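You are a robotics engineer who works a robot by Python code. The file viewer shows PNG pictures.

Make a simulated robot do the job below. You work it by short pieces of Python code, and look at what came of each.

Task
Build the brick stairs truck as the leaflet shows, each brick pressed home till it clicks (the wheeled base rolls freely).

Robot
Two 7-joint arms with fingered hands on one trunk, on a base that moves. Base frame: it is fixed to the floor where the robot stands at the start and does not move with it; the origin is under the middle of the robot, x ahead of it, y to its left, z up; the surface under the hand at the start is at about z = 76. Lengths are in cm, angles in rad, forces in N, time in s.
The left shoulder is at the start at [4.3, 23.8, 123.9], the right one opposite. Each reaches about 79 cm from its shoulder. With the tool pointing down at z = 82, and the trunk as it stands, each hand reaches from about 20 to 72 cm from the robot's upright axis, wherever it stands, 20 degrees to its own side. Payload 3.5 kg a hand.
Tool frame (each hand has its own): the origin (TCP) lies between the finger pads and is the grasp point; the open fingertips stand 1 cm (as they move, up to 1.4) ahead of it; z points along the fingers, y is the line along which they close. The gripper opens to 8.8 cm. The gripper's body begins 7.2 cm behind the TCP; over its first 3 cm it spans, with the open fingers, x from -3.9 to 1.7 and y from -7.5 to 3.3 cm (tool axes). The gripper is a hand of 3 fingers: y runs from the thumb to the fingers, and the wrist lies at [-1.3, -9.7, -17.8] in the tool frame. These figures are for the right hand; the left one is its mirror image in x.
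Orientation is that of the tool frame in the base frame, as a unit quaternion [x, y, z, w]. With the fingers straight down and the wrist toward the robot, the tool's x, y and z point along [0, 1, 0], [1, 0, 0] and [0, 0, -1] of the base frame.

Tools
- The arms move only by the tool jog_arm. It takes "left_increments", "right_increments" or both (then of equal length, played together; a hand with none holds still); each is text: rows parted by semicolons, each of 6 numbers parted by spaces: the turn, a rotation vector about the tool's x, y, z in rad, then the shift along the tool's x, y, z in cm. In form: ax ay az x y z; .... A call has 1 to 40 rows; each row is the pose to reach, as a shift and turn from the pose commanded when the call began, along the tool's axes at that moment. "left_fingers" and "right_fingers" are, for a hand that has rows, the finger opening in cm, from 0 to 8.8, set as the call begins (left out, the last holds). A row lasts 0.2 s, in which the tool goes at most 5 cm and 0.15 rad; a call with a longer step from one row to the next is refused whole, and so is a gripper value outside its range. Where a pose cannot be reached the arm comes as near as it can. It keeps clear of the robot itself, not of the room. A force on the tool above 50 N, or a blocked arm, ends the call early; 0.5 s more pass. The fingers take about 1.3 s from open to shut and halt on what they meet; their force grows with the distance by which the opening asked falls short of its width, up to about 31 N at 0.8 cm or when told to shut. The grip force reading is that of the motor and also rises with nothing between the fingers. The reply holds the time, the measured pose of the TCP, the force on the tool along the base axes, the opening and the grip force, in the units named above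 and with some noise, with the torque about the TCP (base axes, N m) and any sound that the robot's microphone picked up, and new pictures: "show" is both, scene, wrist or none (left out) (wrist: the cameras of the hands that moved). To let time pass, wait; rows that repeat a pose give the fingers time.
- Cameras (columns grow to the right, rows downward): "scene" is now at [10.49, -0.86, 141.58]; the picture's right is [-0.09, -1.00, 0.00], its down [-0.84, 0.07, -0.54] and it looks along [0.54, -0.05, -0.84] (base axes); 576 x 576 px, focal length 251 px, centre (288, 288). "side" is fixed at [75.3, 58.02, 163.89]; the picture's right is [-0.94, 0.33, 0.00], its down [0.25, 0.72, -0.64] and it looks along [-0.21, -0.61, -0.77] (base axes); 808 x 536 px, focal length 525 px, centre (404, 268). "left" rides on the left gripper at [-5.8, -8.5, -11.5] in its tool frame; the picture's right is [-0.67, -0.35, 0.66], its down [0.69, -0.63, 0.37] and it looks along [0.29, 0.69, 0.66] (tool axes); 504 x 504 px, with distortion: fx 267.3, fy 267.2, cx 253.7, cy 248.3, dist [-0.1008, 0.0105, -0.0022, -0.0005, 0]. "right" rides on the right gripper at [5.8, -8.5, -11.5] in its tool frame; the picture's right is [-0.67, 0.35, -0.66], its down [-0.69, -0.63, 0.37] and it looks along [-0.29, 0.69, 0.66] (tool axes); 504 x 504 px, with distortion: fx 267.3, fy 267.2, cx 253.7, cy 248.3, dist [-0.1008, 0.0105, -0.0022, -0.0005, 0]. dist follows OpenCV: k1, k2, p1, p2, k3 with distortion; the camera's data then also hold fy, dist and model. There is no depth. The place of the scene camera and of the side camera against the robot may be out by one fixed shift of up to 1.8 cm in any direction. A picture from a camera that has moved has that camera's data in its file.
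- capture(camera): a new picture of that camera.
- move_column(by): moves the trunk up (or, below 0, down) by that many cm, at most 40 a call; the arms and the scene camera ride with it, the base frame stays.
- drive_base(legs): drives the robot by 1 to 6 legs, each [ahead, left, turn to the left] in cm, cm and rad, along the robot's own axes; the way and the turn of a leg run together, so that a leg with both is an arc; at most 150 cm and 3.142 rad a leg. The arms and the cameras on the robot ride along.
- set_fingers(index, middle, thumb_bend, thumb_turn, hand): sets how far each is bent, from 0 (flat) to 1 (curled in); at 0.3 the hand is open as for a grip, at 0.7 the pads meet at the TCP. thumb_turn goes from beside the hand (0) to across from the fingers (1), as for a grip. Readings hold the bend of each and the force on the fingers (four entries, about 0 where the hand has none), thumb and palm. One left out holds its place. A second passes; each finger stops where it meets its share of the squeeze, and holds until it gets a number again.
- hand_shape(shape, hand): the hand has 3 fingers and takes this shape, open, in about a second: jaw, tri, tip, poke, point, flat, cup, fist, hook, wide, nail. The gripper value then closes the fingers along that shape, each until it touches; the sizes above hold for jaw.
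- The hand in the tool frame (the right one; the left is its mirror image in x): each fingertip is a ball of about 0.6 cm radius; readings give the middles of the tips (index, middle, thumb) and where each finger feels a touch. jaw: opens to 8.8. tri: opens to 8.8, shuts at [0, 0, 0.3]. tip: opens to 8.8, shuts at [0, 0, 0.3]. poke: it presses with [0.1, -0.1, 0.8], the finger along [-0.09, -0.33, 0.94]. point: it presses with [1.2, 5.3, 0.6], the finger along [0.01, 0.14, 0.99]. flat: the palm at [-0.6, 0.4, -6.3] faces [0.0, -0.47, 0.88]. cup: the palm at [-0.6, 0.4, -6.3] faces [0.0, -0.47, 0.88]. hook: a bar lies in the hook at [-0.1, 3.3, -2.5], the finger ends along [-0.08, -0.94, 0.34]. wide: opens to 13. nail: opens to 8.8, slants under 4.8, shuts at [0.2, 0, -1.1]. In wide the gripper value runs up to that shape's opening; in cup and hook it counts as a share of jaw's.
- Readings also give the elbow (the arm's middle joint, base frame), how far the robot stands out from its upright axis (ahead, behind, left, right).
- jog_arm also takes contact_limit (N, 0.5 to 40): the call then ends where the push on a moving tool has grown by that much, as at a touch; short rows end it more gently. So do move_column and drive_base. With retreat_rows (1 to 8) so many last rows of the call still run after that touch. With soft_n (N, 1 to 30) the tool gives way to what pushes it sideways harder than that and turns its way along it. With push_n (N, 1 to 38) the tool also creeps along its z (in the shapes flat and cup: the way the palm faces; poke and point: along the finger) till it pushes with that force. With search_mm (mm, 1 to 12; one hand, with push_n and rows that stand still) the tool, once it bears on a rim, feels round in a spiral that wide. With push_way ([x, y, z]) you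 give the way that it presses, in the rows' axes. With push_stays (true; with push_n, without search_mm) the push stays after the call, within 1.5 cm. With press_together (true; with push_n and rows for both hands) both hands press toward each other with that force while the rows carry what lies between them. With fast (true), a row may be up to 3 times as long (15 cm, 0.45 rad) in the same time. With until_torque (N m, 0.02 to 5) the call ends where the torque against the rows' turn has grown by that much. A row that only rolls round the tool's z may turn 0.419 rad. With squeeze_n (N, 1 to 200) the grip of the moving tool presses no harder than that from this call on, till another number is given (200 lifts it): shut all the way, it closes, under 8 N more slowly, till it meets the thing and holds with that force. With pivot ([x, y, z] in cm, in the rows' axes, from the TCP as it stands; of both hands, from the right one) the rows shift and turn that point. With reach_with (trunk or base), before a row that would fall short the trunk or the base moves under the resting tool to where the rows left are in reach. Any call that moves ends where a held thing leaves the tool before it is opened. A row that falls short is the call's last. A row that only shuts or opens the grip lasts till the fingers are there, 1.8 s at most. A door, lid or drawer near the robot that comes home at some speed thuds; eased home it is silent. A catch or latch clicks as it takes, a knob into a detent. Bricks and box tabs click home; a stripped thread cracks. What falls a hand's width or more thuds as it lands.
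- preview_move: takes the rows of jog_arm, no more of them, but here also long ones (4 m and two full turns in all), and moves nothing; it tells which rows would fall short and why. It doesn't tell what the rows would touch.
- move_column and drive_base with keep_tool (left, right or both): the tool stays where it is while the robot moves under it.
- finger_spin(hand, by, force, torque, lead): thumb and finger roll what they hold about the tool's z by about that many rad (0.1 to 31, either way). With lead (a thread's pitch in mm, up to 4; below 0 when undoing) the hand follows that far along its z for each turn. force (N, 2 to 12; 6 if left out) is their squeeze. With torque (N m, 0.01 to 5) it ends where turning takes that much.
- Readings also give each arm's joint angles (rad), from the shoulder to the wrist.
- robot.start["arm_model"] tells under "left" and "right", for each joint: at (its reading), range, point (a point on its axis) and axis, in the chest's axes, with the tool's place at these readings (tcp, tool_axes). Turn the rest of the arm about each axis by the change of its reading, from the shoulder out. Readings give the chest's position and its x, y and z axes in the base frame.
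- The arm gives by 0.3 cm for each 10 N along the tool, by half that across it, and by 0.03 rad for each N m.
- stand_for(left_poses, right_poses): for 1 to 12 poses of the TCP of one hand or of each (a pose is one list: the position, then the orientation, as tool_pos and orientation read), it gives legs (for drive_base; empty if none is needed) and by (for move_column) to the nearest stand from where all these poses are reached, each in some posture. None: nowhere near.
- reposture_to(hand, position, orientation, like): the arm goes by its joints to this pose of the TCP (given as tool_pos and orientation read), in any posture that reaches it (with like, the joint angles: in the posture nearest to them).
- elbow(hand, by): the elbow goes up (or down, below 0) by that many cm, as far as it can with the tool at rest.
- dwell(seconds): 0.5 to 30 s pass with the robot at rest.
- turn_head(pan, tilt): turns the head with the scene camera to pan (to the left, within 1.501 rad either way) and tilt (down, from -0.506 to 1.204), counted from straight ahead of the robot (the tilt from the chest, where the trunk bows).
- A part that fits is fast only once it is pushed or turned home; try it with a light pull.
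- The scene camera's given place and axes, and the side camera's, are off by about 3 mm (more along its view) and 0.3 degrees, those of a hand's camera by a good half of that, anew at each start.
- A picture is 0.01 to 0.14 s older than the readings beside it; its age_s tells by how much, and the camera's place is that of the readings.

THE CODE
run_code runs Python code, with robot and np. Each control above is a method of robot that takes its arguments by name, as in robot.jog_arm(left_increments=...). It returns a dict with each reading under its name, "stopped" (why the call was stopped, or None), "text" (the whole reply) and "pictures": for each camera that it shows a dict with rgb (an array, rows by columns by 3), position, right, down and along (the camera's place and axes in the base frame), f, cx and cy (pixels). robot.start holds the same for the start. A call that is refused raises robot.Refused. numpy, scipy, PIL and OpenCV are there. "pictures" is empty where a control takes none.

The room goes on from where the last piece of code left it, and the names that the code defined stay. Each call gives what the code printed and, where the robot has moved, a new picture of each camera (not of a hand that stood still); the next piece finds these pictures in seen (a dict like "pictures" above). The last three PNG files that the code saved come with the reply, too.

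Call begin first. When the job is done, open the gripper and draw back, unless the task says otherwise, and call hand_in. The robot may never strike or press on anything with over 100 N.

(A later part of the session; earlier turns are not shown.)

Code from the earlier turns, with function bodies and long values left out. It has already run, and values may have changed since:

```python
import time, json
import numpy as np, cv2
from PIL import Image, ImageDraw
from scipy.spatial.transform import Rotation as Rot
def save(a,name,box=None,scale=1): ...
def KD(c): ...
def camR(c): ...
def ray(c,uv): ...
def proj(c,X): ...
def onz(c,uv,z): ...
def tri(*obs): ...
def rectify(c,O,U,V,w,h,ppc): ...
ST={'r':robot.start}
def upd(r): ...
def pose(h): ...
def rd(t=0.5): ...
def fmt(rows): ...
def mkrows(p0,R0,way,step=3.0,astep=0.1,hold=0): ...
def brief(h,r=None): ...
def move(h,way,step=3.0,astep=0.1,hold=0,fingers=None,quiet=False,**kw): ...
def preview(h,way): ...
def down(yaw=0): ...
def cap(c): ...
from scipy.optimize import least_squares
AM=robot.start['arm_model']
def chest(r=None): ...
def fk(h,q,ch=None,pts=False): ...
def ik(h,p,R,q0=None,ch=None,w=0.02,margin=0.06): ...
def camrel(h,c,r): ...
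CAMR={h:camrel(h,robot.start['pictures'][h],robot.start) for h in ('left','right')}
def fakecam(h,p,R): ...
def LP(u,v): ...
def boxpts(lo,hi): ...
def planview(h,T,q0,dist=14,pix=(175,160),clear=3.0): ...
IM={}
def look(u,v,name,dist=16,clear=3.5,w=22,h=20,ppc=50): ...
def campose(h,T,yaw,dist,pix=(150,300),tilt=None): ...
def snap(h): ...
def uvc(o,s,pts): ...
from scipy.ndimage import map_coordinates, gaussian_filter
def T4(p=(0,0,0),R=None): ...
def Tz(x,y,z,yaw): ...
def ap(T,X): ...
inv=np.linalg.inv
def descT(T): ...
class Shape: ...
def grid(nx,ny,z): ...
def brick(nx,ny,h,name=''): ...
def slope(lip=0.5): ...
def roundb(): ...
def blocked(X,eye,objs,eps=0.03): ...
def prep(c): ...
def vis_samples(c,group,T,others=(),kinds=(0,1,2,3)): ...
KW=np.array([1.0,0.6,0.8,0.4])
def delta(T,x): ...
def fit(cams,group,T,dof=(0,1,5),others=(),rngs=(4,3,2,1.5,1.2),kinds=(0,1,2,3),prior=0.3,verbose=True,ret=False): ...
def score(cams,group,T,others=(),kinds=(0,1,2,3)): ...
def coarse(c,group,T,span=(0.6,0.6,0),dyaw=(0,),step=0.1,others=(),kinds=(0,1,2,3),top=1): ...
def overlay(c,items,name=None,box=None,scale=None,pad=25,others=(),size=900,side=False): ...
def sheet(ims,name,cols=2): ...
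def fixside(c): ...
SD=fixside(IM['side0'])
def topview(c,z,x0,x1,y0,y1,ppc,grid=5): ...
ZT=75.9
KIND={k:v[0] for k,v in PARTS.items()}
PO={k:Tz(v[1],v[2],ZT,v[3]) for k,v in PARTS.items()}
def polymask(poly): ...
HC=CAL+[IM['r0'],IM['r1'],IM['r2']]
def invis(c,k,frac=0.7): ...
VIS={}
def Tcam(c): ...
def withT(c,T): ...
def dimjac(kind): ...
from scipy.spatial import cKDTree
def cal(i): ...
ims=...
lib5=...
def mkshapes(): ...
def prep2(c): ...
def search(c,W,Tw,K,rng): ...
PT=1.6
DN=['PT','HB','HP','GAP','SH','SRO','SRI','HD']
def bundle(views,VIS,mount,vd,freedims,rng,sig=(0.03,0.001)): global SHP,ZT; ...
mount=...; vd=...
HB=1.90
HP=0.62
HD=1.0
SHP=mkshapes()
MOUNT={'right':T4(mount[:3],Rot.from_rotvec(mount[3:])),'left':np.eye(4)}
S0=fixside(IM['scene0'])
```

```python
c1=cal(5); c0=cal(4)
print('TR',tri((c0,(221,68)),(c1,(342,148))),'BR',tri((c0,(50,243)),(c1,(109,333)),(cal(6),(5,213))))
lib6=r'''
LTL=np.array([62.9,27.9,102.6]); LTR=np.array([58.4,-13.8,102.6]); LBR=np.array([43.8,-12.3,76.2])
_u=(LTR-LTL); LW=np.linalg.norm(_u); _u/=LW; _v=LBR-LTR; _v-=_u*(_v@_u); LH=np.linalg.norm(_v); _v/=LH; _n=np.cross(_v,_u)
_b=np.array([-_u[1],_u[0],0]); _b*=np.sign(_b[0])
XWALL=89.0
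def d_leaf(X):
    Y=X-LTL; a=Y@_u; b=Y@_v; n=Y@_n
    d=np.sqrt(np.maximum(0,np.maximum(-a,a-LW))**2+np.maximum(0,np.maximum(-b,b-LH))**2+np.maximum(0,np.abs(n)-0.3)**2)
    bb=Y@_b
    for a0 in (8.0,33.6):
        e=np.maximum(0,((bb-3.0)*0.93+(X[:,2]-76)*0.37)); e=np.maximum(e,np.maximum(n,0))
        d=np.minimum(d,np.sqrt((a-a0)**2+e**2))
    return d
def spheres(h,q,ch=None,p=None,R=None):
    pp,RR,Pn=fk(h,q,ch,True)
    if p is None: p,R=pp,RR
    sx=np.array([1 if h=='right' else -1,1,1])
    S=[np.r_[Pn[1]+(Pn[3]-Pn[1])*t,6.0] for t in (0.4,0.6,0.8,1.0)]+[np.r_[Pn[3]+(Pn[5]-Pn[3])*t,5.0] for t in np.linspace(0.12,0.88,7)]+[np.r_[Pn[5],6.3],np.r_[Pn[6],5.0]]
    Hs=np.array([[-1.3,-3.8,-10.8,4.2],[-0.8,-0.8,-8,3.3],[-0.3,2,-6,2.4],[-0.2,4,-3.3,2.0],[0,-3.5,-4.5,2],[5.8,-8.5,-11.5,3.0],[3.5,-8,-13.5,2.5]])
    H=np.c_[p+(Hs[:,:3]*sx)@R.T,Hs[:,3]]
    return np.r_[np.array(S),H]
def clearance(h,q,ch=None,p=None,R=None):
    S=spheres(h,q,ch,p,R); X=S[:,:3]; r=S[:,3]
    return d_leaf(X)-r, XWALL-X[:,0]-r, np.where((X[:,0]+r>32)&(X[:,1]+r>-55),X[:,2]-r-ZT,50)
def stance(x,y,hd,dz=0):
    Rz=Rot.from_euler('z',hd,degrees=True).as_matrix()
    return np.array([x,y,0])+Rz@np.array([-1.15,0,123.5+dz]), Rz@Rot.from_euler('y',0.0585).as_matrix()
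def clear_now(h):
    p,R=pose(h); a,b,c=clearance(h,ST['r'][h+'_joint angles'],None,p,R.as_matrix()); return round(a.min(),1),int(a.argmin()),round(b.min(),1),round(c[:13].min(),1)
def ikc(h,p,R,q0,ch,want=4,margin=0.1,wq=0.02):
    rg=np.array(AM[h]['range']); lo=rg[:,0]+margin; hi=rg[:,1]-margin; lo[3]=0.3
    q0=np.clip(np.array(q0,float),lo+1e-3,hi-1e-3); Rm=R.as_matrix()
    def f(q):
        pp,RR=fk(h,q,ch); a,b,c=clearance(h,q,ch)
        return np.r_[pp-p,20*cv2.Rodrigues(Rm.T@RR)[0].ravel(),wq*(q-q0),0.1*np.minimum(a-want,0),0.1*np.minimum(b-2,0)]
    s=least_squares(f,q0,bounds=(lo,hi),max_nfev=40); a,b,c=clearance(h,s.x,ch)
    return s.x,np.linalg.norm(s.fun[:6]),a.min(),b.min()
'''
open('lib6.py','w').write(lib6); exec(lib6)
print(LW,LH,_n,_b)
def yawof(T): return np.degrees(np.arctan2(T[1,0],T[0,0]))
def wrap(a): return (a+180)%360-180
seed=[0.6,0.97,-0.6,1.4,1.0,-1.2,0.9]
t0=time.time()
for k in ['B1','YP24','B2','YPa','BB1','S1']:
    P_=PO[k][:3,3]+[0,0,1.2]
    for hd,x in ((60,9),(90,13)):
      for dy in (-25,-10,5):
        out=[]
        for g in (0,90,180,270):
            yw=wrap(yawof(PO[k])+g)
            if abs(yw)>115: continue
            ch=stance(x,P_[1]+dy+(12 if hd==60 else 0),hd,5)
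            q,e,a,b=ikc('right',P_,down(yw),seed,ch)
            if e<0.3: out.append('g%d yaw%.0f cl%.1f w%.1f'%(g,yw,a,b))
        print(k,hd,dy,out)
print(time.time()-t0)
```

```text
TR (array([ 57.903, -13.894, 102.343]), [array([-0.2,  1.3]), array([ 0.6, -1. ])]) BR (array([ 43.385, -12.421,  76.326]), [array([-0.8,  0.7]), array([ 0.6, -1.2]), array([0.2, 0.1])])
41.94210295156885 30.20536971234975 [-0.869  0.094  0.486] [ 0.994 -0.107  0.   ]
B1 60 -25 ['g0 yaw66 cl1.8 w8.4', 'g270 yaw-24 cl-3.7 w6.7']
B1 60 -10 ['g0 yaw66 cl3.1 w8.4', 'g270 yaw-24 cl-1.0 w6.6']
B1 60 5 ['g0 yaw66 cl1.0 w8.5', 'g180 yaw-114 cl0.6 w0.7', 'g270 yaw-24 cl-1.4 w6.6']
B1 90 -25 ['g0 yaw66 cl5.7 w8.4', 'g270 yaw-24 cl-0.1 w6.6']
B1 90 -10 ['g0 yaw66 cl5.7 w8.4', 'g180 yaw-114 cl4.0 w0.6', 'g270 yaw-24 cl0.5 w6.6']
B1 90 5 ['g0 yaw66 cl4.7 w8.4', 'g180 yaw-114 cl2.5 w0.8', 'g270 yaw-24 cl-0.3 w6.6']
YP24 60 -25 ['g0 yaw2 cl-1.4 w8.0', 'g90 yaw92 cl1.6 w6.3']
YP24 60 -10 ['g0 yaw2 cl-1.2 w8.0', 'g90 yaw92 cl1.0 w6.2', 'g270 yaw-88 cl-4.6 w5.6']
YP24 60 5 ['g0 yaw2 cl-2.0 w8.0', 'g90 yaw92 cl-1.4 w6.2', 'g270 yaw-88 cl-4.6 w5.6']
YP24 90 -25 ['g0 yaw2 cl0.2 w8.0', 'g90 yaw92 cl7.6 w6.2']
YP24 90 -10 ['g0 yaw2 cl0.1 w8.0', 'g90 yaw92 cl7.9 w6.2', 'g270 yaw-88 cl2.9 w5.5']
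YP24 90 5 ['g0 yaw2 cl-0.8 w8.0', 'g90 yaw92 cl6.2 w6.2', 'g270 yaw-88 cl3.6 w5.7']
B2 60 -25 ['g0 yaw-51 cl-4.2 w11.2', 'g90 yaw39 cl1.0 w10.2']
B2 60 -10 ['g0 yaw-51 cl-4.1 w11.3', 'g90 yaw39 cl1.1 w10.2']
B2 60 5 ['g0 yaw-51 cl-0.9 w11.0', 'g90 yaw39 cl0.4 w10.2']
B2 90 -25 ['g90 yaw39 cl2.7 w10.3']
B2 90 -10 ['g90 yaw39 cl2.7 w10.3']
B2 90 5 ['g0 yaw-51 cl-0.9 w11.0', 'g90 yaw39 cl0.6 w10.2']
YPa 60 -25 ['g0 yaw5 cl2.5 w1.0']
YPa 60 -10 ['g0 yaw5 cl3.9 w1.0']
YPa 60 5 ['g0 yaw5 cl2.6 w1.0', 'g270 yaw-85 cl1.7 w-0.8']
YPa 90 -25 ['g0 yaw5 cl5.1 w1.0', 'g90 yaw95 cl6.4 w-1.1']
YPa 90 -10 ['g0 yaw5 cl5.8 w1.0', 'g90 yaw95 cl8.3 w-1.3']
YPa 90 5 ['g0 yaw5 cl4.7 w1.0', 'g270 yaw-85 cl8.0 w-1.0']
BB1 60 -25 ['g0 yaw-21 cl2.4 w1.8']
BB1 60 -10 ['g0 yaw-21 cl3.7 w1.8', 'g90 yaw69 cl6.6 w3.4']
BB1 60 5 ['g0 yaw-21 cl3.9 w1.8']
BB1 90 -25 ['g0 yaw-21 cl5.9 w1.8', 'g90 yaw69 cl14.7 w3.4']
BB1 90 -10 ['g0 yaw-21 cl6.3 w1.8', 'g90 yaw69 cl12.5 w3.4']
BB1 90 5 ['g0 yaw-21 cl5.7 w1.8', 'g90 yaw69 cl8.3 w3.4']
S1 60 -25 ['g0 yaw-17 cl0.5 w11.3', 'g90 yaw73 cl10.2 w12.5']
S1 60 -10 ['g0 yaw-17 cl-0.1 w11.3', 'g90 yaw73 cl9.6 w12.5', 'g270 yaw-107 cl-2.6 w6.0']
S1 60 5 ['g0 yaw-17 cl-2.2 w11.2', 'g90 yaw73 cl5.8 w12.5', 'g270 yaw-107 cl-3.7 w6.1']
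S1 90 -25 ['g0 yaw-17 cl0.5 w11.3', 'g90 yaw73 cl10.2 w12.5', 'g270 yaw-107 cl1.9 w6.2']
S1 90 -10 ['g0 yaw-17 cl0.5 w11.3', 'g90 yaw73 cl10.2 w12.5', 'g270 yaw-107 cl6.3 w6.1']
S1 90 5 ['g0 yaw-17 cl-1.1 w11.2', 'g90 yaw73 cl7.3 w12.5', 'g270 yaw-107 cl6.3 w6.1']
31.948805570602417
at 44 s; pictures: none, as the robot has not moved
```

```python
lib7=r'''
LTL=np.array([62.5,27.9,102.5]); LTR=np.array([58.0,-13.9,102.5]); LBR=np.array([43.4,-12.4,76.3])
_u=(LTR-LTL); LW=np.linalg.norm(_u); _u/=LW; _v=LBR-LTR; _v-=_u*(_v@_u); LH=np.linalg.norm(_v); _v/=LH; _n=np.cross(_v,_u)
PAIRS={'right':[],'left':[]}
TCT={h:T4(np.array([5.76 if h=='right' else -5.76,-8.46,-11.47]),CAMR[h][1]) for h in ('right','left')}
def Tread(h):
    p,R=pose(h); return T4(p,R)
def shot(h='right',mask=None,pair=True):
    c=robot.capture(camera=h)['pictures'][h]; c=dict(c); T=Tcam(c)
    if pair: PAIRS[h].append(inv(Tread(h))@T)
    c2=withT(c,T@MOUNT[h]); c2['tool']=T@inv(TCT[h]); c2['mask']=mask; c2['r']={k:v for k,v in ST['r'].items() if k not in('pictures','text')}
    c2['raw']=T
    return c2
def pR(T): return T[:3,3].copy(),Rot.from_matrix(T[:3,:3])
def rel(h,Tcur,Ttgt,step=1.0,astep=0.08,hold=2,fingers=None,quiet=False,via=(),**kw):
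    p0,R0=pR(Tcur); rows=mkrows(p0,R0,[pR(v) for v in via]+[pR(Ttgt)],step,astep,hold)
    assert len(rows)<=40,len(rows)
    a={h+'_increments':fmt(rows)}
    if fingers is not None: a[h+'_fingers']=fingers
    r=upd(robot.jog_arm(**a,**kw))
    if not quiet: brief(h)
    ex=extra(r)
    if ex: print('  >>',ex)
    return r
KNOWN=('time:','left_','right_','trunk travel','robot x','stands out','chest ','head pan','left joints allow','right joints allow')
def extra(r): return [l for l in r['text'].split('\n') if l.strip() and not l.startswith(KNOWN)]
def err(Tcur,Ttgt):
    return Ttgt[:3,3]-Tcur[:3,3], np.degrees(Rot.from_matrix(Ttgt[:3,:3]@Tcur[:3,:3].T).as_rotvec())
def goto(h,T,tol=0.04,atol=0.15,n=3,step=2.5,via=(),fingers=None,**kw):
    c=shot(h,pair=False)
    for i in range(n):
        r=rel(h,c['tool'],T,step=step,via=via if i==0 else (),fingers=fingers if i==0 else None,quiet=True,**kw); c=shot(h); dp,da=err(c['tool'],T)
        if r['stopped'] or any('reach' in e for e in extra(r)): print('STOP',r['stopped']); break
        if np.abs(dp).max()<tol and np.abs(da).max()<atol: break
    print('goto n=%d'%(i+1),'err',dp,da,'F',r[h+'_ft_force'],'q',np.round(r[h+'_joint angles'],2),'clear',clear_now(h))
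    return c
def TD(p,yaw): return T4(p,down(yaw))
def up(T,dz): return T4((0,0,dz))@T
'''
open('lib7.py','w').write(lib7); exec(lib7)
move('right',[((48,-36,98),down(10))])
r=upd(robot.drive_base(legs=[[7,-11,0]])); print(r['text'])
r=upd(robot.move_column(by=-6)); print(r['chest position'],r['chest axes'],extra(r))
upd(robot.hand_shape(shape='jaw',hand='right')); upd(robot.turn_head(pan=-0.4,tilt=0.95))
```

```text
right t 46.5 pos [48.13, -35.99, 97.91] z [ 0.001  0.002 -1.   ] y [0.984 0.176 0.002] F [-0.7, 0.8, 0.6] M [-0.03, -0.02, 0.0] w 0.01 gf 0.0 stop None {}
time: 48.4
left_tool_pos: [45.51, 36.64, 102.14]
left_orientation: [0.5, 0.866, -0.001, 0.0]
left_ft_force: [1.1, -0.4, -0.2]
left_moment: [0.0, 0.03, 0.03]
left_width: 8.77
left_gripper_force: 0.1
left_shape: jaw
left_bend: [0.3, 0.3, 0.3, 0.97]
left_finger forces: [0.0, 0.1, 0.0, 0.0, 0.0, 0.1]
left_fingertips: [[-0.56, 4.83, 0.16], [0.92, 5.0, 0.3], [0.02, -4.97, 0.09]]
left_joint angles: [0.108, 0.705, 0.476, 2.149, 1.307, -2.236, 1.257]
left_elbow: [14.33, 33.41, 101.34]
right_tool_pos: [55.08, -47.33, 97.82]
right_orientation: [0.643, 0.766, 0.002, -0.001]
right_ft_force: [0.8, 0.4, -0.5]
right_moment: [-0.01, -0.01, 0.02]
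right_width: 0.01
right_gripper_force: 0.1
right_shape: fist
right_bend: [1.0, 1.0, 0.86, 0.84]
right_finger forces: [0.0, 0.1, 0.0, 0.0, 0.0, 0.1]
right_fingertips: [[0.41, -0.53, -4.88], [-0.81, -0.64, -4.99], [1.78, 1.56, -1.63]]
right_joint angles: [0.593, 1.436, -0.7, 1.916, 1.354, -0.981, 0.834]
right_elbow: [20.53, -63.75, 120.86]
trunk travel left (down, up): [-31.0, 14.5]
robot x, y, heading: [6.9, -11.34, -0.003]
stands out: [51.8, 26.5, 52.4, 59.1]
chest position: [6.04, -11.05, 123.33]
chest axes: [[0.9982, -0.0031, -0.0593], [0.0032, 1.0, 0.0009], [0.0593, -0.0011, 0.9982]]
head pan, tilt: [-0.452, 1.002]
[7.59, -10.96, 117.31] [[0.9936, -0.0031, -0.1132], [0.0032, 1.0, -0.0001], [0.1132, -0.0003, 0.9936]] []
at 52 s; pictures: scene, right, left, side
```

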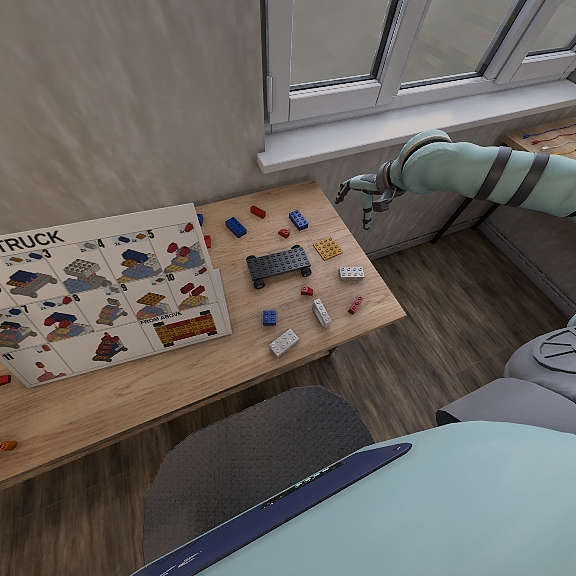

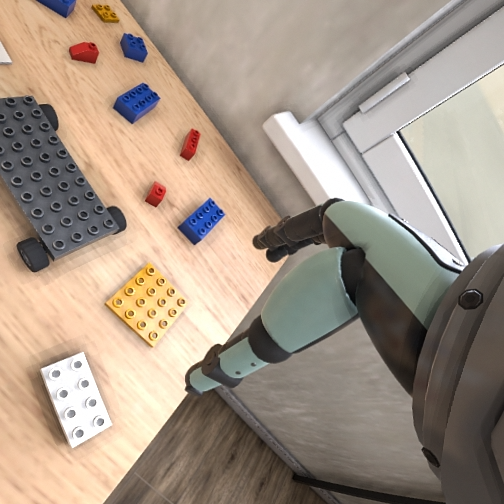

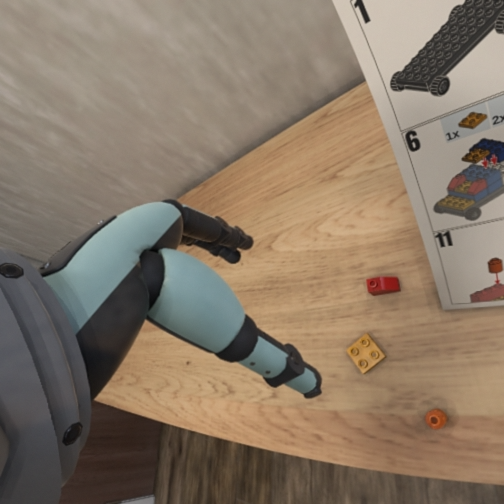

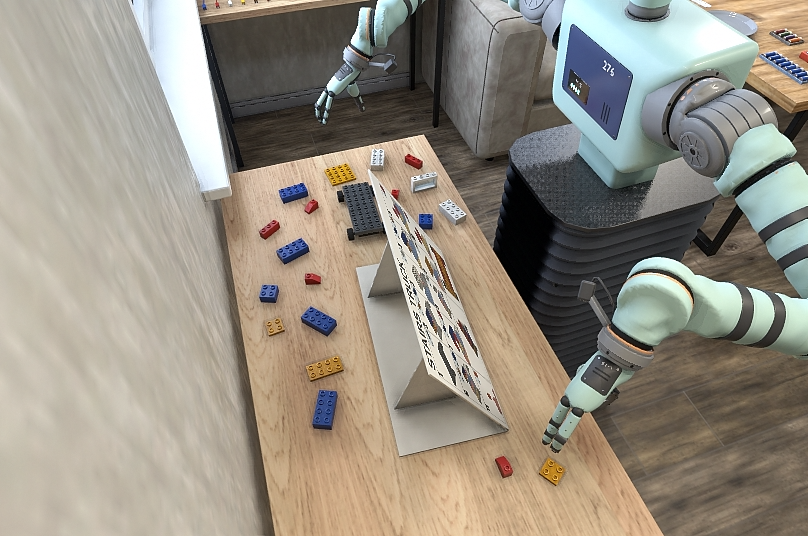

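```python
move('left',[((38,42,100),down(40))])
move('right',[((56,-40,92),down(5))])
Z6='0 0 0 0 0 0'
def grip(h,w,n=1,**kw):
    r=upd(robot.jog_arm(**{h+'_increments':'; '.join([Z6]*n),h+'_fingers':w},**kw))
    ex=extra(r)
    if ex: print('  >>',ex)
    return r
FT={}
for w in (8.8,7.6,6.4,4.8,3.2,1.6,0.0):
    r=grip('right',w); r=rd(0.5); c=shot(); FT[('jaw',w)]=(np.array(r['right_fingertips']),c)
    print(w,r['right_width'],r['right_fingertips'],r['right_bend'],r['right_gripper_force'])
ims=[]
for w in (8.8,6.4,3.2,1.6):
    tips,c=FT[('jaw',w)]; im=Image.fromarray(c['rgb']).crop((150,180,400,430)).resize((750,750),Image.BICUBIC); d=ImageDraw.Draw(im)
    for t in tips:
        X=ap(c['tool'],t); u,v=(proj(c,X)+0.5-[150,180])*3; rr=0.6*267/np.linalg.norm(X-c['position'])*3; d.ellipse((u-rr,v-rr,u+rr,v+rr),outline=(255,0,0))
    ims.append(im)
sheet(ims,'a.png')
```

```text
left t 53.0 pos [38.22, 42.01, 99.83] z [ 0.004  0.003 -1.   ] y [0.77  0.639 0.004] F [-0.5, 1.1, 0.3] M [-0.02, 0.0, -0.04] w 8.77 gf 0.0 stop None {}
right t 54.0 pos [56.06, -39.95, 91.93] z [ 0.003 -0.006 -1.   ] y [0.996 0.085 0.003] F [0.1, -0.2, -0.6] M [-0.04, 0.02, 0.02] w 8.23 gf 0.1 stop None {}
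8.8 8.23 [[0.51, 4.87, 0.34], [-0.9, 5.01, 0.34], [0.05, -4.96, 0.14]] [0.31, 0.3, 0.34, 0.97] 0.1
7.6 7.55 [[0.49, 4.26, 0.44], [-0.84, 4.27, 0.47], [0.0, -4.27, 0.23]] [0.36, 0.36, 0.36, 0.98] 0.1
6.4 6.6 [[0.56, 3.81, 0.41], [-0.89, 3.75, 0.37], [0.0, -3.86, 0.32]] [0.41, 0.41, 0.4, 0.99] 0.0
4.8 4.82 [[0.49, 3.1, 0.35], [-0.85, 3.05, 0.34], [0.07, -3.09, 0.27]] [0.48, 0.48, 0.48, 1.0] 0.0
3.2 3.19 [[0.5, 2.25, 0.46], [-0.91, 2.23, 0.25], [0.02, -2.23, 0.22]] [0.55, 0.56, 0.55, 1.0] 0.0
1.6 1.57 [[0.48, 1.42, 0.31], [-0.94, 1.42, 0.3], [0.04, -1.44, 0.3]] [0.63, 0.63, 0.63, 1.0] 0.1
0.0 0.0 [[0.51, -0.38, 0.07], [-0.99, 0.33, 0.18], [-0.29, 0.09, 0.0]] [0.72, 0.71, 0.7, 1.0] 30.7
at 66 s; pictures: scene, right, left, side, a.png
```

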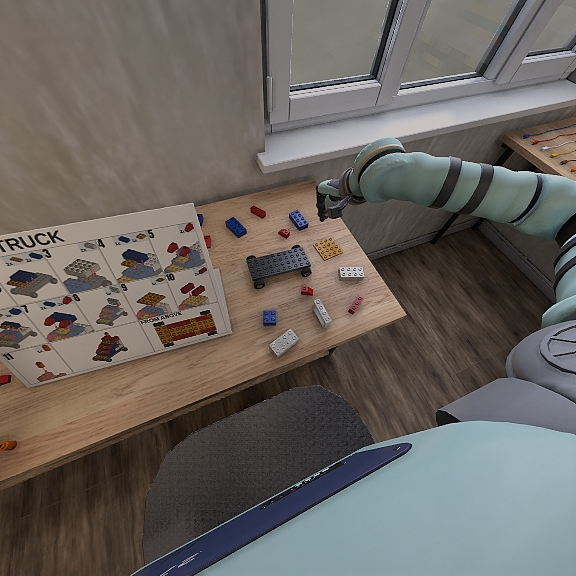

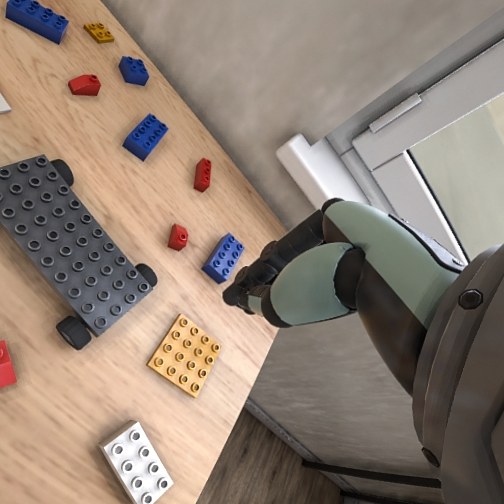

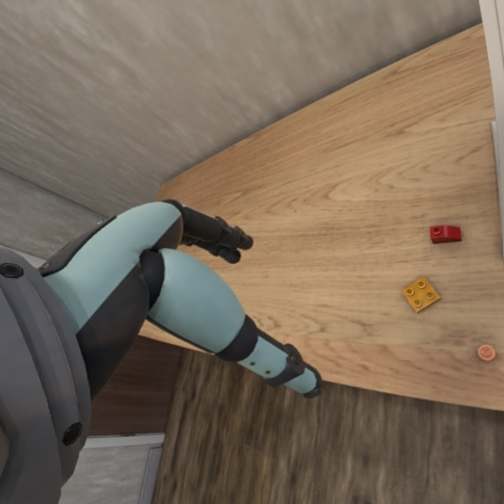

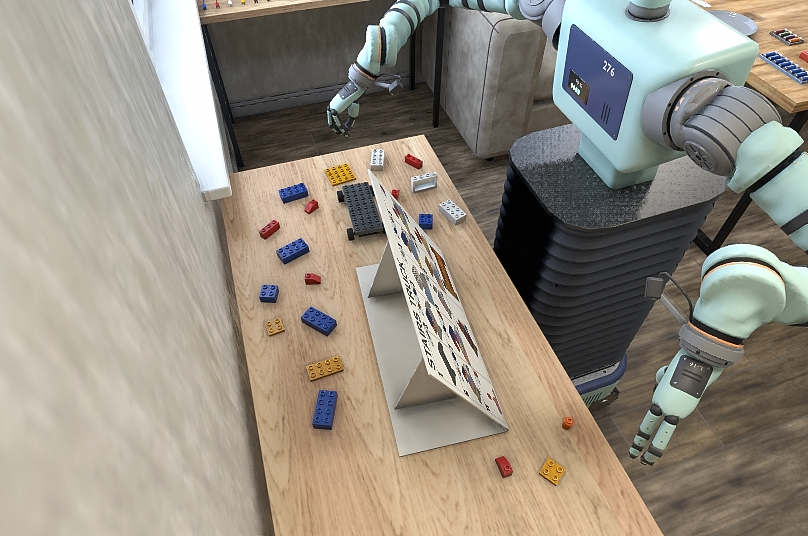

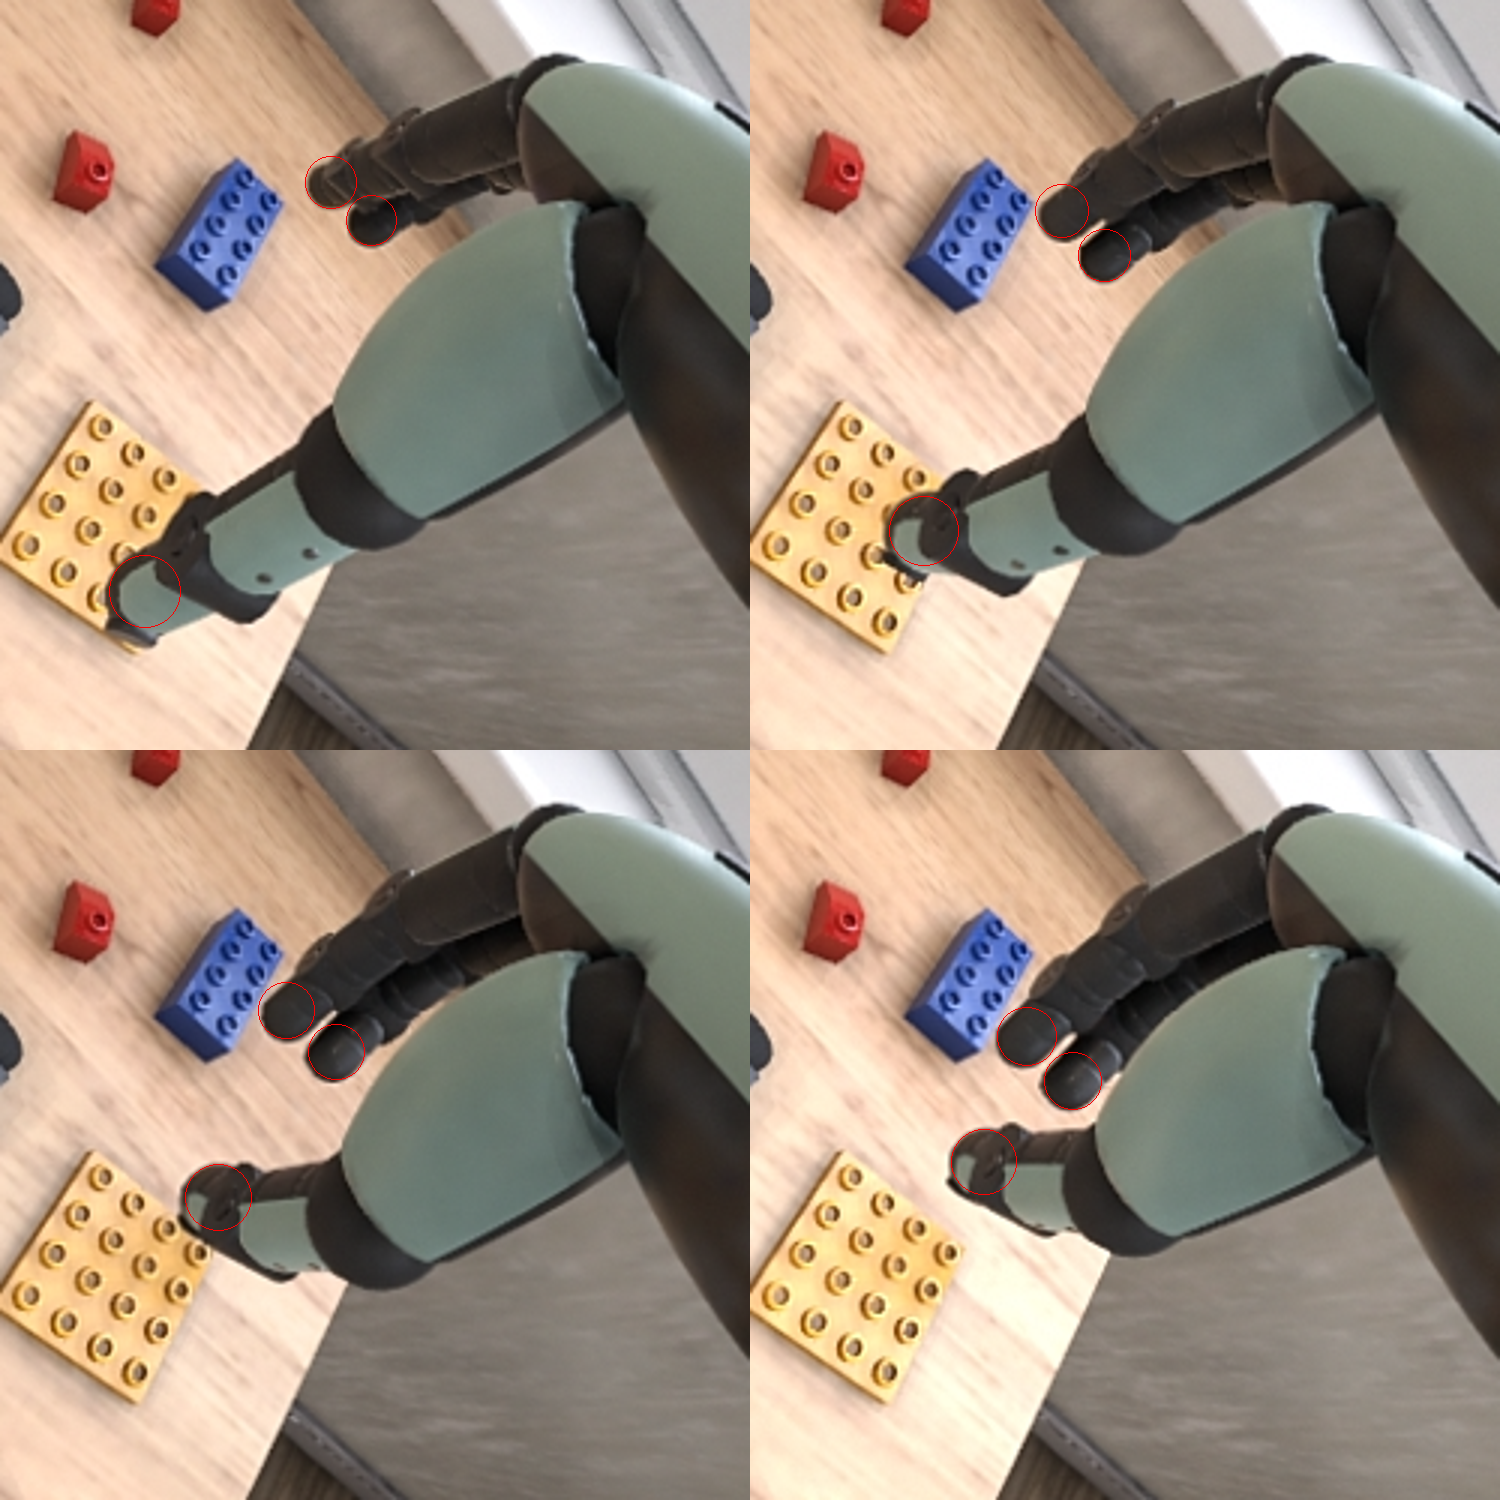

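```python
lib8=r'''
def handmask(c,r=None):
    r=r or c['r']; tips=np.array(r['right_fingertips']); m=np.zeros((504,504),np.uint8)
    uv=proj(c,ap(c['tool'],tips)); I=lambda p:tuple(int(round(v)) for v in p)
    def cap_(a,b,ra,rb):
        for t in np.linspace(0,1,14): cv2.circle(m,I(np.array(a)*(1-t)+np.array(b)*t),int(ra*(1-t)+rb*t),1,-1)
    wv=np.clip((tips[0,1]-tips[2,1]-1.2)/8.8,0,1)
    J=np.array([277,331])+np.clip(wv*3-0.5,0,1)*np.array([-4,11])
    mid=uv[2]*0.6+J*0.4+[0,2]
    cap_(uv[2]+[-1,1],mid,16,20); cap_(mid,J,20,21); cap_(J+[15,-18],(330,285),31,41)
    k=uv[0]+(np.array([330,210])-uv[0])*0.35+[-3,-5]
    cap_(uv[0],k,12,17); cap_(k,(332,212),17,17); cap_(uv[1],(330,238),12,17)
    cv2.fillPoly(m,[np.array([(322,200),(330,195),(380,203),(470,260),(504,238),(504,504),(440,504),(408,440),(410,395),(355,322),(320,240)],np.int32)],1)
    return m>0
def look(h='right'):
    c=shot(h)
    if h=='right': c['mask']=handmask(c)
    return c
def withmask(c):
    c['mask']=handmask(c); return c
def locate(k,c,span=0.6,dy=6,others=(),dof=(0,1,5)):
    sh=SHP[KIND[k]]; T0=PO[k]
    T=coarse(c,sh,T0,span=(span,span,0),dyaw=np.arange(-dy,dy+.1,2),step=0.1,others=others)
    print(k,end=' '); T=fit(c,sh,T,dof=dof,rngs=(2,1.5,1.2,1.2),others=others); print('   moved',T[:3,3]-T0[:3,3],'%.2f'%wrap(yawof(T)-yawof(T0)))
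    PO[k]=T; return T
def graspT(k,g=0,hz=1.1,off=(0,0)):
    yw=yawof(PO[k])+g; T=TD(PO[k][:3,3]+[0,0,hz+0.35],yw)
    return T@T4((off[0],off[1],0))
'''
open('lib8.py','w').write(lib8); exec(lib8)
grip('right',8.8)
G=graspT('B4',0,1.1,(0.1,0))
c=withmask(goto('right',up(G,5),via=[up(G,9)]))
locate('B4',c)
im=overlay(c,[(SHP['b24'],PO['B4'])],size=700,pad=50)
m=c['rgb'].copy(); m[c['mask']]=m[c['mask']]//2+np.array([100,0,0],np.uint8)
sheet([im,Image.fromarray(m).resize((700,700))],'a.png')
```

```text
goto n=3 err [-0.128  0.041  0.05 ] [-0.018  0.055  0.231] F [-1.0, -0.8, -0.3] q [ 0.9   0.86 -0.81  1.21  1.18 -0.97  0.66] clear (np.float64(21.0), 18, np.float64(12.5), np.float64(15.3))
B4 fit p=[ 70.29  -41.595  75.847] yaw=6.96 pitch=0.00 roll=0.00 n 312 q 0.65 med 0.35
   moved [-0.097 -0.025  0.   ] 0.04
at 71 s; pictures: scene, right, side, a.png
```

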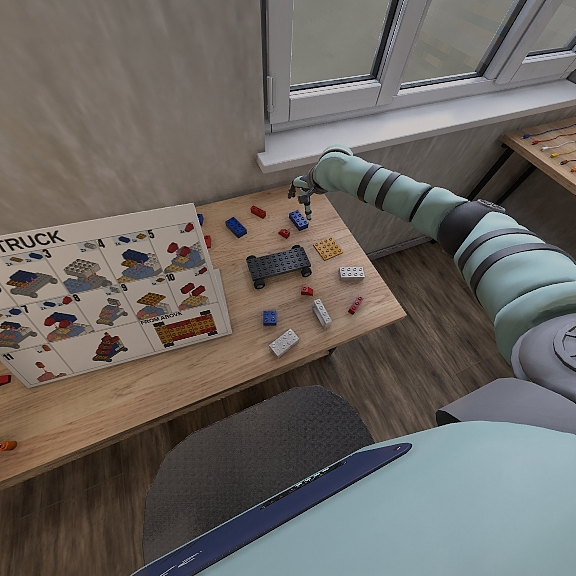

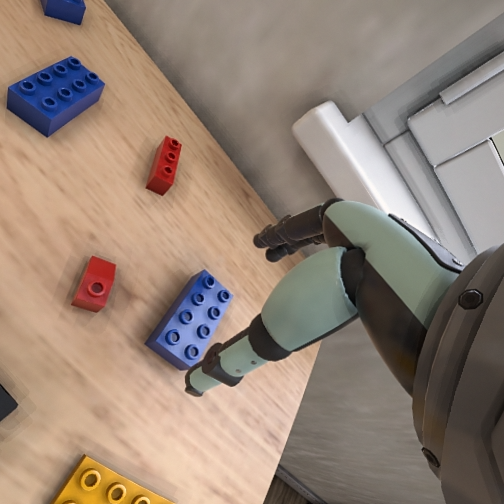

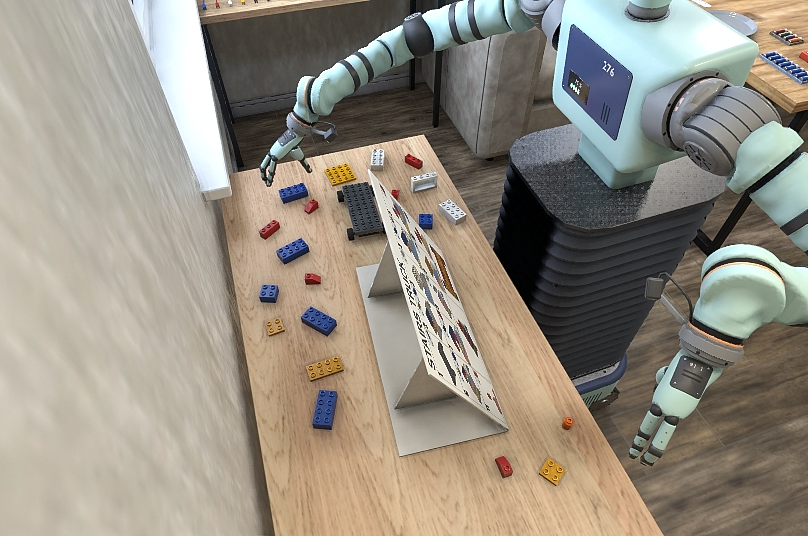

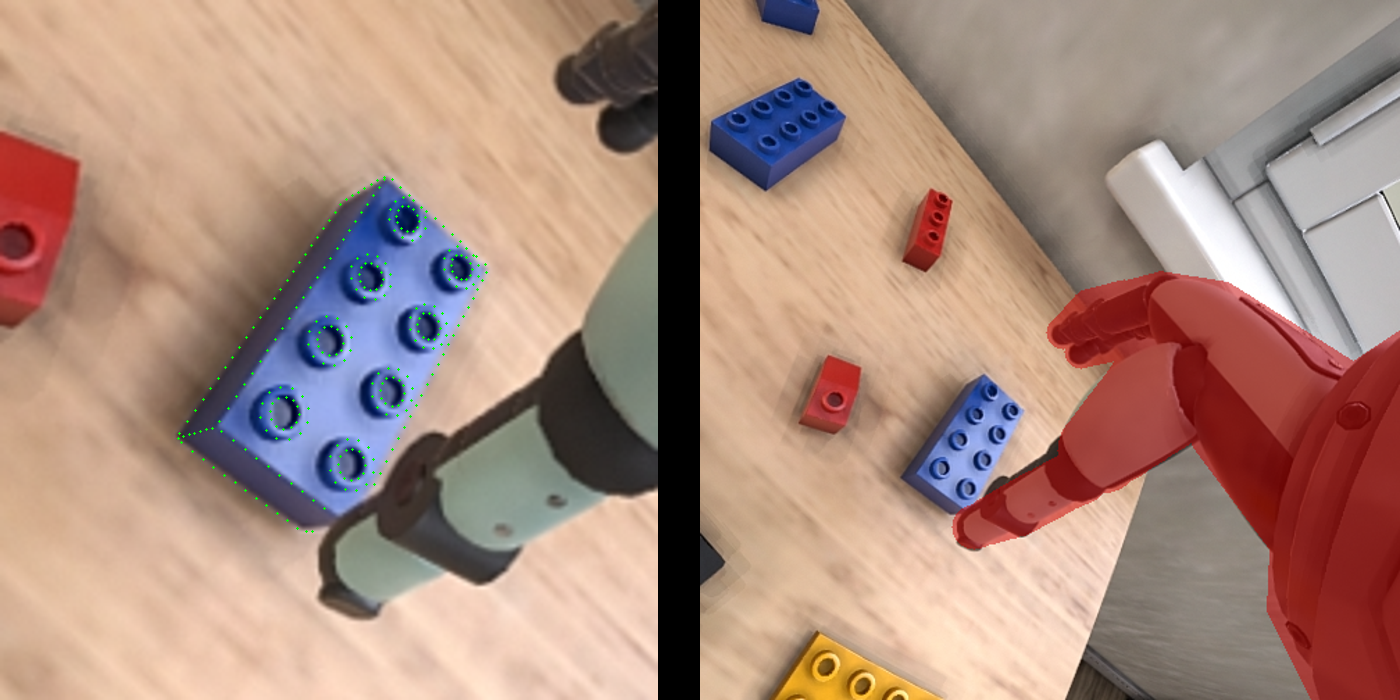

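```python
def state():
    c=look(); T=fit(c,SHP['b24'],PO['B4'],rngs=(2.5,1.5,1.2,1.2),verbose=False)
    return np.array(ST['r']['right_tool_pos']),c['tool'],T[:3,3],yawof(T)
prev=state()
for d in [(0,0,0),(0,0,0),(0,0.1,0),(0,0.1,0),(0,-0.1,0),(0.1,0,0),(-0.1,0,0),(0,0.5,0),(0,-0.5,0),(0,0,0.03),(0,0,0)]:
    r=upd(robot.jog_arm(right_increments=fmt([np.r_[0,0,0,d]]*3))); s=state()
    R=prev[1][:3,:3].T
    print(d,'read',R@(s[0]-prev[0]),'cam',R@(s[1][:3,3]-prev[1][:3,3]),'rot',err(prev[1],s[1])[1],'brick',s[2][:2],'%.2f'%s[3],r['time']); prev=s
```

```text
(0, 0, 0) read [-0.009 -0.011 -0.   ] cam [-0.008 -0.012  0.001] rot [ 0.007  0.003 -0.005] brick [ 70.296 -41.561] 6.88 71.3
(0, 0, 0) read [0. 0. 0.] cam [0. 0. 0.] rot [0. 0. 0.] brick [ 70.297 -41.563] 6.89 72.0
(0, 0.1, 0) read [0.065 0.128 0.08 ] cam [ 0.048  0.199 -0.117] rot [-0.067  0.05  -0.097] brick [ 70.381 -41.553] 6.85 72.7
(0, 0.1, 0) read [-0.089  0.07  -0.03 ] cam [-0.048  0.057  0.044] rot [ 0.04  -0.057  0.132] brick [ 70.361 -41.551] 6.97 73.4
(0, -0.1, 0) read [-0.031  0.006 -0.07 ] cam [ 0.044 -0.179 -0.04 ] rot [-0.057  0.223  0.025] brick [ 70.204 -41.516] 6.97 74.1
(0.1, 0, 0) read [ 0.087 -0.05   0.11 ] cam [0.045 0.132 0.103] rot [ 0.046 -0.127 -0.123] brick [ 70.291 -41.524] 6.84 74.9
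(-0.1, 0, 0) read [-0.028 -0.104 -0.2  ] cam [-0.22  -0.222 -0.035] rot [-0.035 -0.012  0.147] brick [ 70.19  -41.654] 6.90 75.5
(0, 0.5, 0) read [-0.023  0.531  0.08 ] cam [ 0.114  0.571 -0.249] rot [ 0.057 -0.023 -0.13 ] brick [ 70.295 -41.582] 6.91 76.2
(0, -0.5, 0) read [-0.065 -0.39  -0.   ] cam [ 0.002 -0.498  0.222] rot [-0.019  0.02  -0.009] brick [ 70.237 -41.519] 6.85 76.9
(0, 0, 0.03) read [ 0.159 -0.072  0.07 ] cam [ 0.099 -0.098 -0.03 ] rot [0.1   0.009 0.042] brick [ 70.177 -41.454] 6.87 77.6
(0, 0, 0) read [ 0.01   0.001 -0.01 ] cam [ 0.001  0.    -0.01 ] rot [0.002 0.    0.002] brick [ 70.175 -41.462] 6.87 78.3
at 78 s; pictures: scene, side
```

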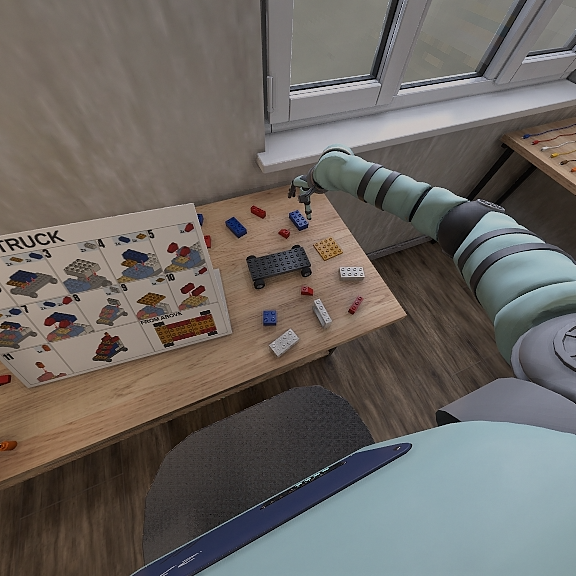

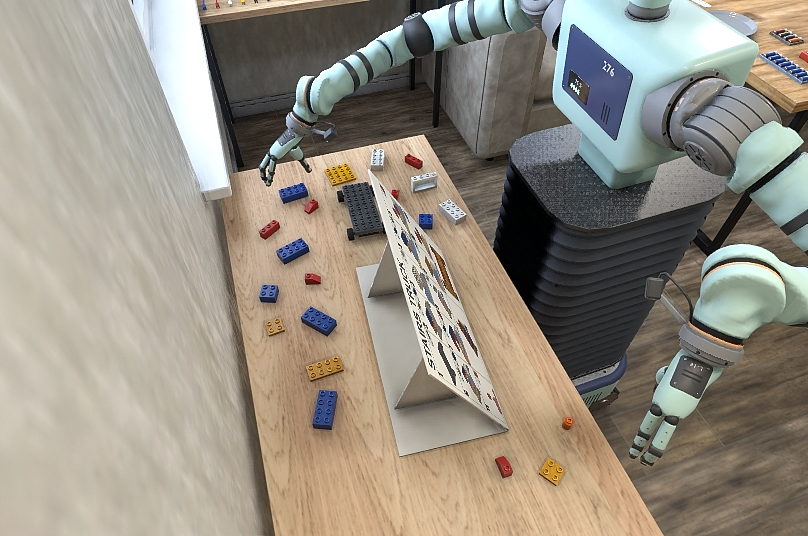

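```python
c=look(); locate('B4',c)
G=graspT('B4',0,1.1,(0.1,0))
r=rel('right',c['tool'],G,step=1.0,via=[up(G,3)],contact_limit=5)
c1=look(); 
r=grip('right',0,squeeze_n=20); r=rd(0.5); print(r['text'])
c2=look()
```

```text
B4 fit p=[ 70.175 -41.462  75.847] yaw=6.87 pitch=0.00 roll=0.00 n 315 q 0.73 med 0.26
   moved [-0.116  0.133  0.   ] -0.09
right t 80.9 pos [70.38, -41.39, 77.46] z [-0.001 -0.002 -1.   ] y [ 0.992  0.127 -0.002] F [-0.3, -1.0, 0.7] M [0.03, 0.02, -0.03] w 8.8 gf 0.1 stop None {}
time: 83.3
left_tool_pos: [38.2, 42.06, 99.83]
left_orientation: [0.425, 0.905, 0.002, 0.0]
left_ft_force: [0.2, -0.4, -0.8]
left_mean force: [0.35, -0.27, 0.23]
left_moment: [0.02, 0.0, 0.04]
left_width: 8.77
left_gripper_force: 0.0
left_shape: jaw
left_bend: [0.3, 0.3, 0.3, 0.97]
left_finger forces: [0.0, 0.0, 0.0, 0.0, 0.0, 0.0]
left_fingertips: [[-0.56, 4.83, 0.16], [0.92, 5.0, 0.3], [0.02, -4.97, 0.09]]
left_joint angles: [-0.501, 1.148, 0.799, 2.255, 1.489, -1.803, 1.45]
left_elbow: [2.77, 41.23, 108.74]
right_tool_pos: [70.38, -41.4, 77.48]
right_orientation: [0.661, 0.751, -0.001, 0.0]
right_ft_force: [0.4, -0.3, 0.5]
right_mean force: [0.07, -0.14, 0.3]
right_moment: [0.02, -0.04, -0.03]
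right_width: 5.74
right_gripper_force: 20.3
right_shape: jaw
right_bend: [0.44, 0.44, 0.45, 0.99]
right_finger forces: [13.1, 6.9, 0.1, 0.1, 20.2, 0.0]
right_fingertips: [[0.53, 3.47, 0.43], [-0.89, 3.5, 0.32], [0.02, -3.63, 0.26]]
right_touch: [[0.55, 3.1, 0.31], [-0.95, 3.14, 0.27], [-0.03, -3.3, 0.33]]
right_joint angles: [0.871, 0.773, -0.829, 1.07, 1.124, -0.843, 0.557]
right_elbow: [33.96, -50.94, 103.18]
trunk travel left (down, up): [-25.0, 20.5]
robot x, y, heading: [6.89, -11.32, -0.003]
stands out: [69.4, 26.5, 58.5, 47.0]
chest position: [7.75, -10.91, 117.43]
chest axes: [[0.9935, -0.0032, -0.1138], [0.0031, 1.0, -0.0006], [0.1138, 0.0003, 0.9935]]
head pan, tilt: [-0.401, 0.951]
at 83 s; pictures: scene, right, side
```

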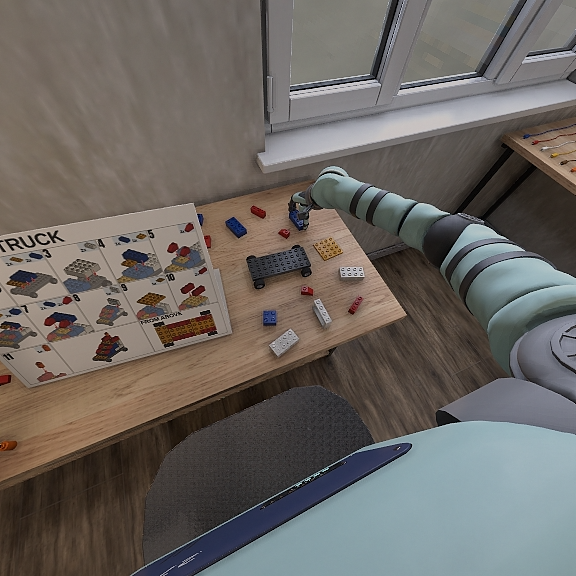

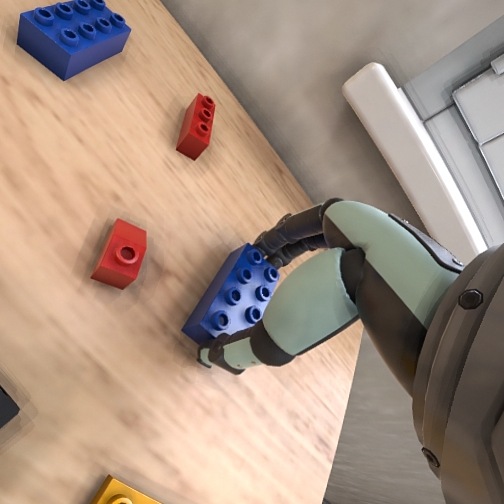

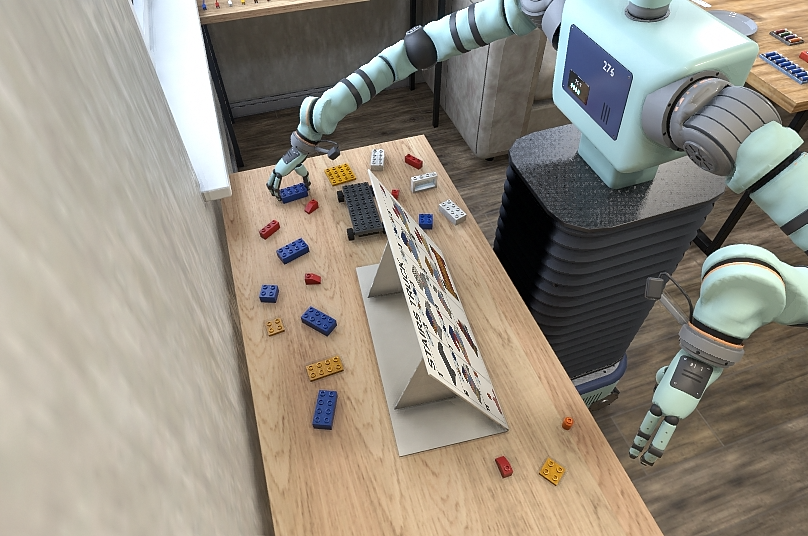

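```python
lib9=r'''
def slot(i,j,z,yaw): return Tz((i-4.5)*PT,(j-1.5)*PT,z,yaw)
BUILT=[]
def group(): return [(SHP['base'],np.eye(4))]+[(SHP[KIND[k]],T) for k,T in BUILT]
HELD={}
def fitheld(c,k,wide=False,verbose=True,prior=0.3,others=()):
    sh=SHP[KIND[k]]; T=c['tool']@HELD[k]
    if wide: T=coarse(c,sh,T,span=(0.4,0.4,0.3),dyaw=np.arange(-6,6.1,2),step=0.1,others=others)
    T,q,_=fit(c,sh,T,dof=range(6),rngs=(2.5,2,1.5,1.2,1.2),verbose=False,ret=True,prior=prior,others=others)
    H=inv(c['tool'])@T; D=inv(HELD[k])@H
    if verbose: print('held',k,'in tool',H[:3,3],'up',H[:3,2],'change',D[:3,3],np.degrees(Rot.from_matrix(D[:3,:3]).as_rotvec()).round(2),'q %.2f'%q)
    HELD[k]=H; return T
def fitbase(c,others=(),span=0.4,verbose=True):
    T0=PO['base']; T=T0
    if span: T=coarse(c,group(),T0,span=(span,min(span,0.4),0),dyaw=(-1,0,1),step=0.1,others=others)
    T,q,_=fit(c,group(),T,dof=(0,1,2,5),rngs=(2.5,1.5,1.2,1.2),others=others,verbose=False,ret=True)
    if verbose: print('base',descT(T),'q %.2f'%q,'moved',T[:3,3]-T0[:3,3])
    PO['base']=T; return T
def misfit(Tb,Tk,S):
    D=inv(Tb)@Tk; return D[:3,3]-S[:3,3], np.degrees(Rot.from_matrix(D[:3,:3]@S[:3,:3].T).as_rotvec())
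def both(k,S,span=0.4,wide=False):
    c=look(); Tk=fitheld(c,k,wide); Tb=fitbase(c,[(SHP[KIND[k]],Tk)],span)
    dp,da=misfit(Tb,Tk,S); print('  misfit',dp,da.round(2)); return c,Tk,Tb
def show(c,k=None,Tk=None,name='a.png',size=800):
    items=[(group(),PO['base'])]+([(SHP[KIND[k]],Tk)] if k else [])
    overlay(c,items,name,size=size,pad=12,side=True)
'''
open('lib9.py','w').write(lib9); exec(lib9)
locate('B4',c2,span=0.3,dy=4); HELD['B4']=inv(c2['tool'])@PO['B4']; print(HELD['B4'])
rel('right',c2['tool'],up(c2['tool'],7),step=1.5)
c=look(); Tk=fitheld(c,'B4')
S=slot(4.5,1.5,0,90)
Tt=up(PO['base']@S@inv(HELD['B4']),2.0)
rel('right',c['tool'],Tt,step=2,via=[up(Tt,2.5)])
c,Tk,Tb=both('B4',S); show(c,'B4',Tk); print(clear_now('right'))
```

```text
B4 fit p=[ 70.346 -41.537  75.847] yaw=7.02 pitch=0.00 roll=0.00 n 191 q 0.74 med 0.27
   moved [ 0.172 -0.075  0.   ] 0.15
[[-0.003  1.    -0.001 -0.056]
 [ 1.     0.003 -0.002  0.007]
 [-0.002 -0.001 -1.     1.513]
 [ 0.     0.     0.     1.   ]]
right t 84.8 pos [70.27, -41.5, 84.36] z [ 0.002 -0.001 -1.   ] y [0.992 0.127 0.001] F [0.5, -0.6, 0.0] M [-0.03, 0.0, -0.02] w 5.74 gf 20.6 stop None {}
held B4 in tool [-0.085  0.044  1.592] up [-0.001  0.006 -1.   ] change [ 0.037 -0.029 -0.078] [-0.04  0.48 -0.13] q 0.81
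right t 87.7 pos [56.53, -29.2, 82.47] z [ 0.007  0.001 -1.   ] y [ 0.997 -0.073  0.007] F [0.4, 0.5, -0.4] M [-0.04, 0.0, 0.02] w 5.74 gf 19.8 stop None {}
held B4 in tool [-0.072  0.026  1.578] up [-0.004  0.007 -1.   ] change [-0.018  0.013  0.013] [0.21 0.05 0.27] q 0.79
base p=[ 56.553 -29.436  78.832] yaw=-94.58 pitch=0.00 roll=0.00 q 0.81 moved [ 0.025  0.    -0.087]
  misfit [-0.073  0.097  1.934] [0.02 0.34 0.41]
(np.float64(7.3), 18, np.float64(26.5), np.float64(15.1))
at 88 s; pictures: scene, right, side, a.png
```

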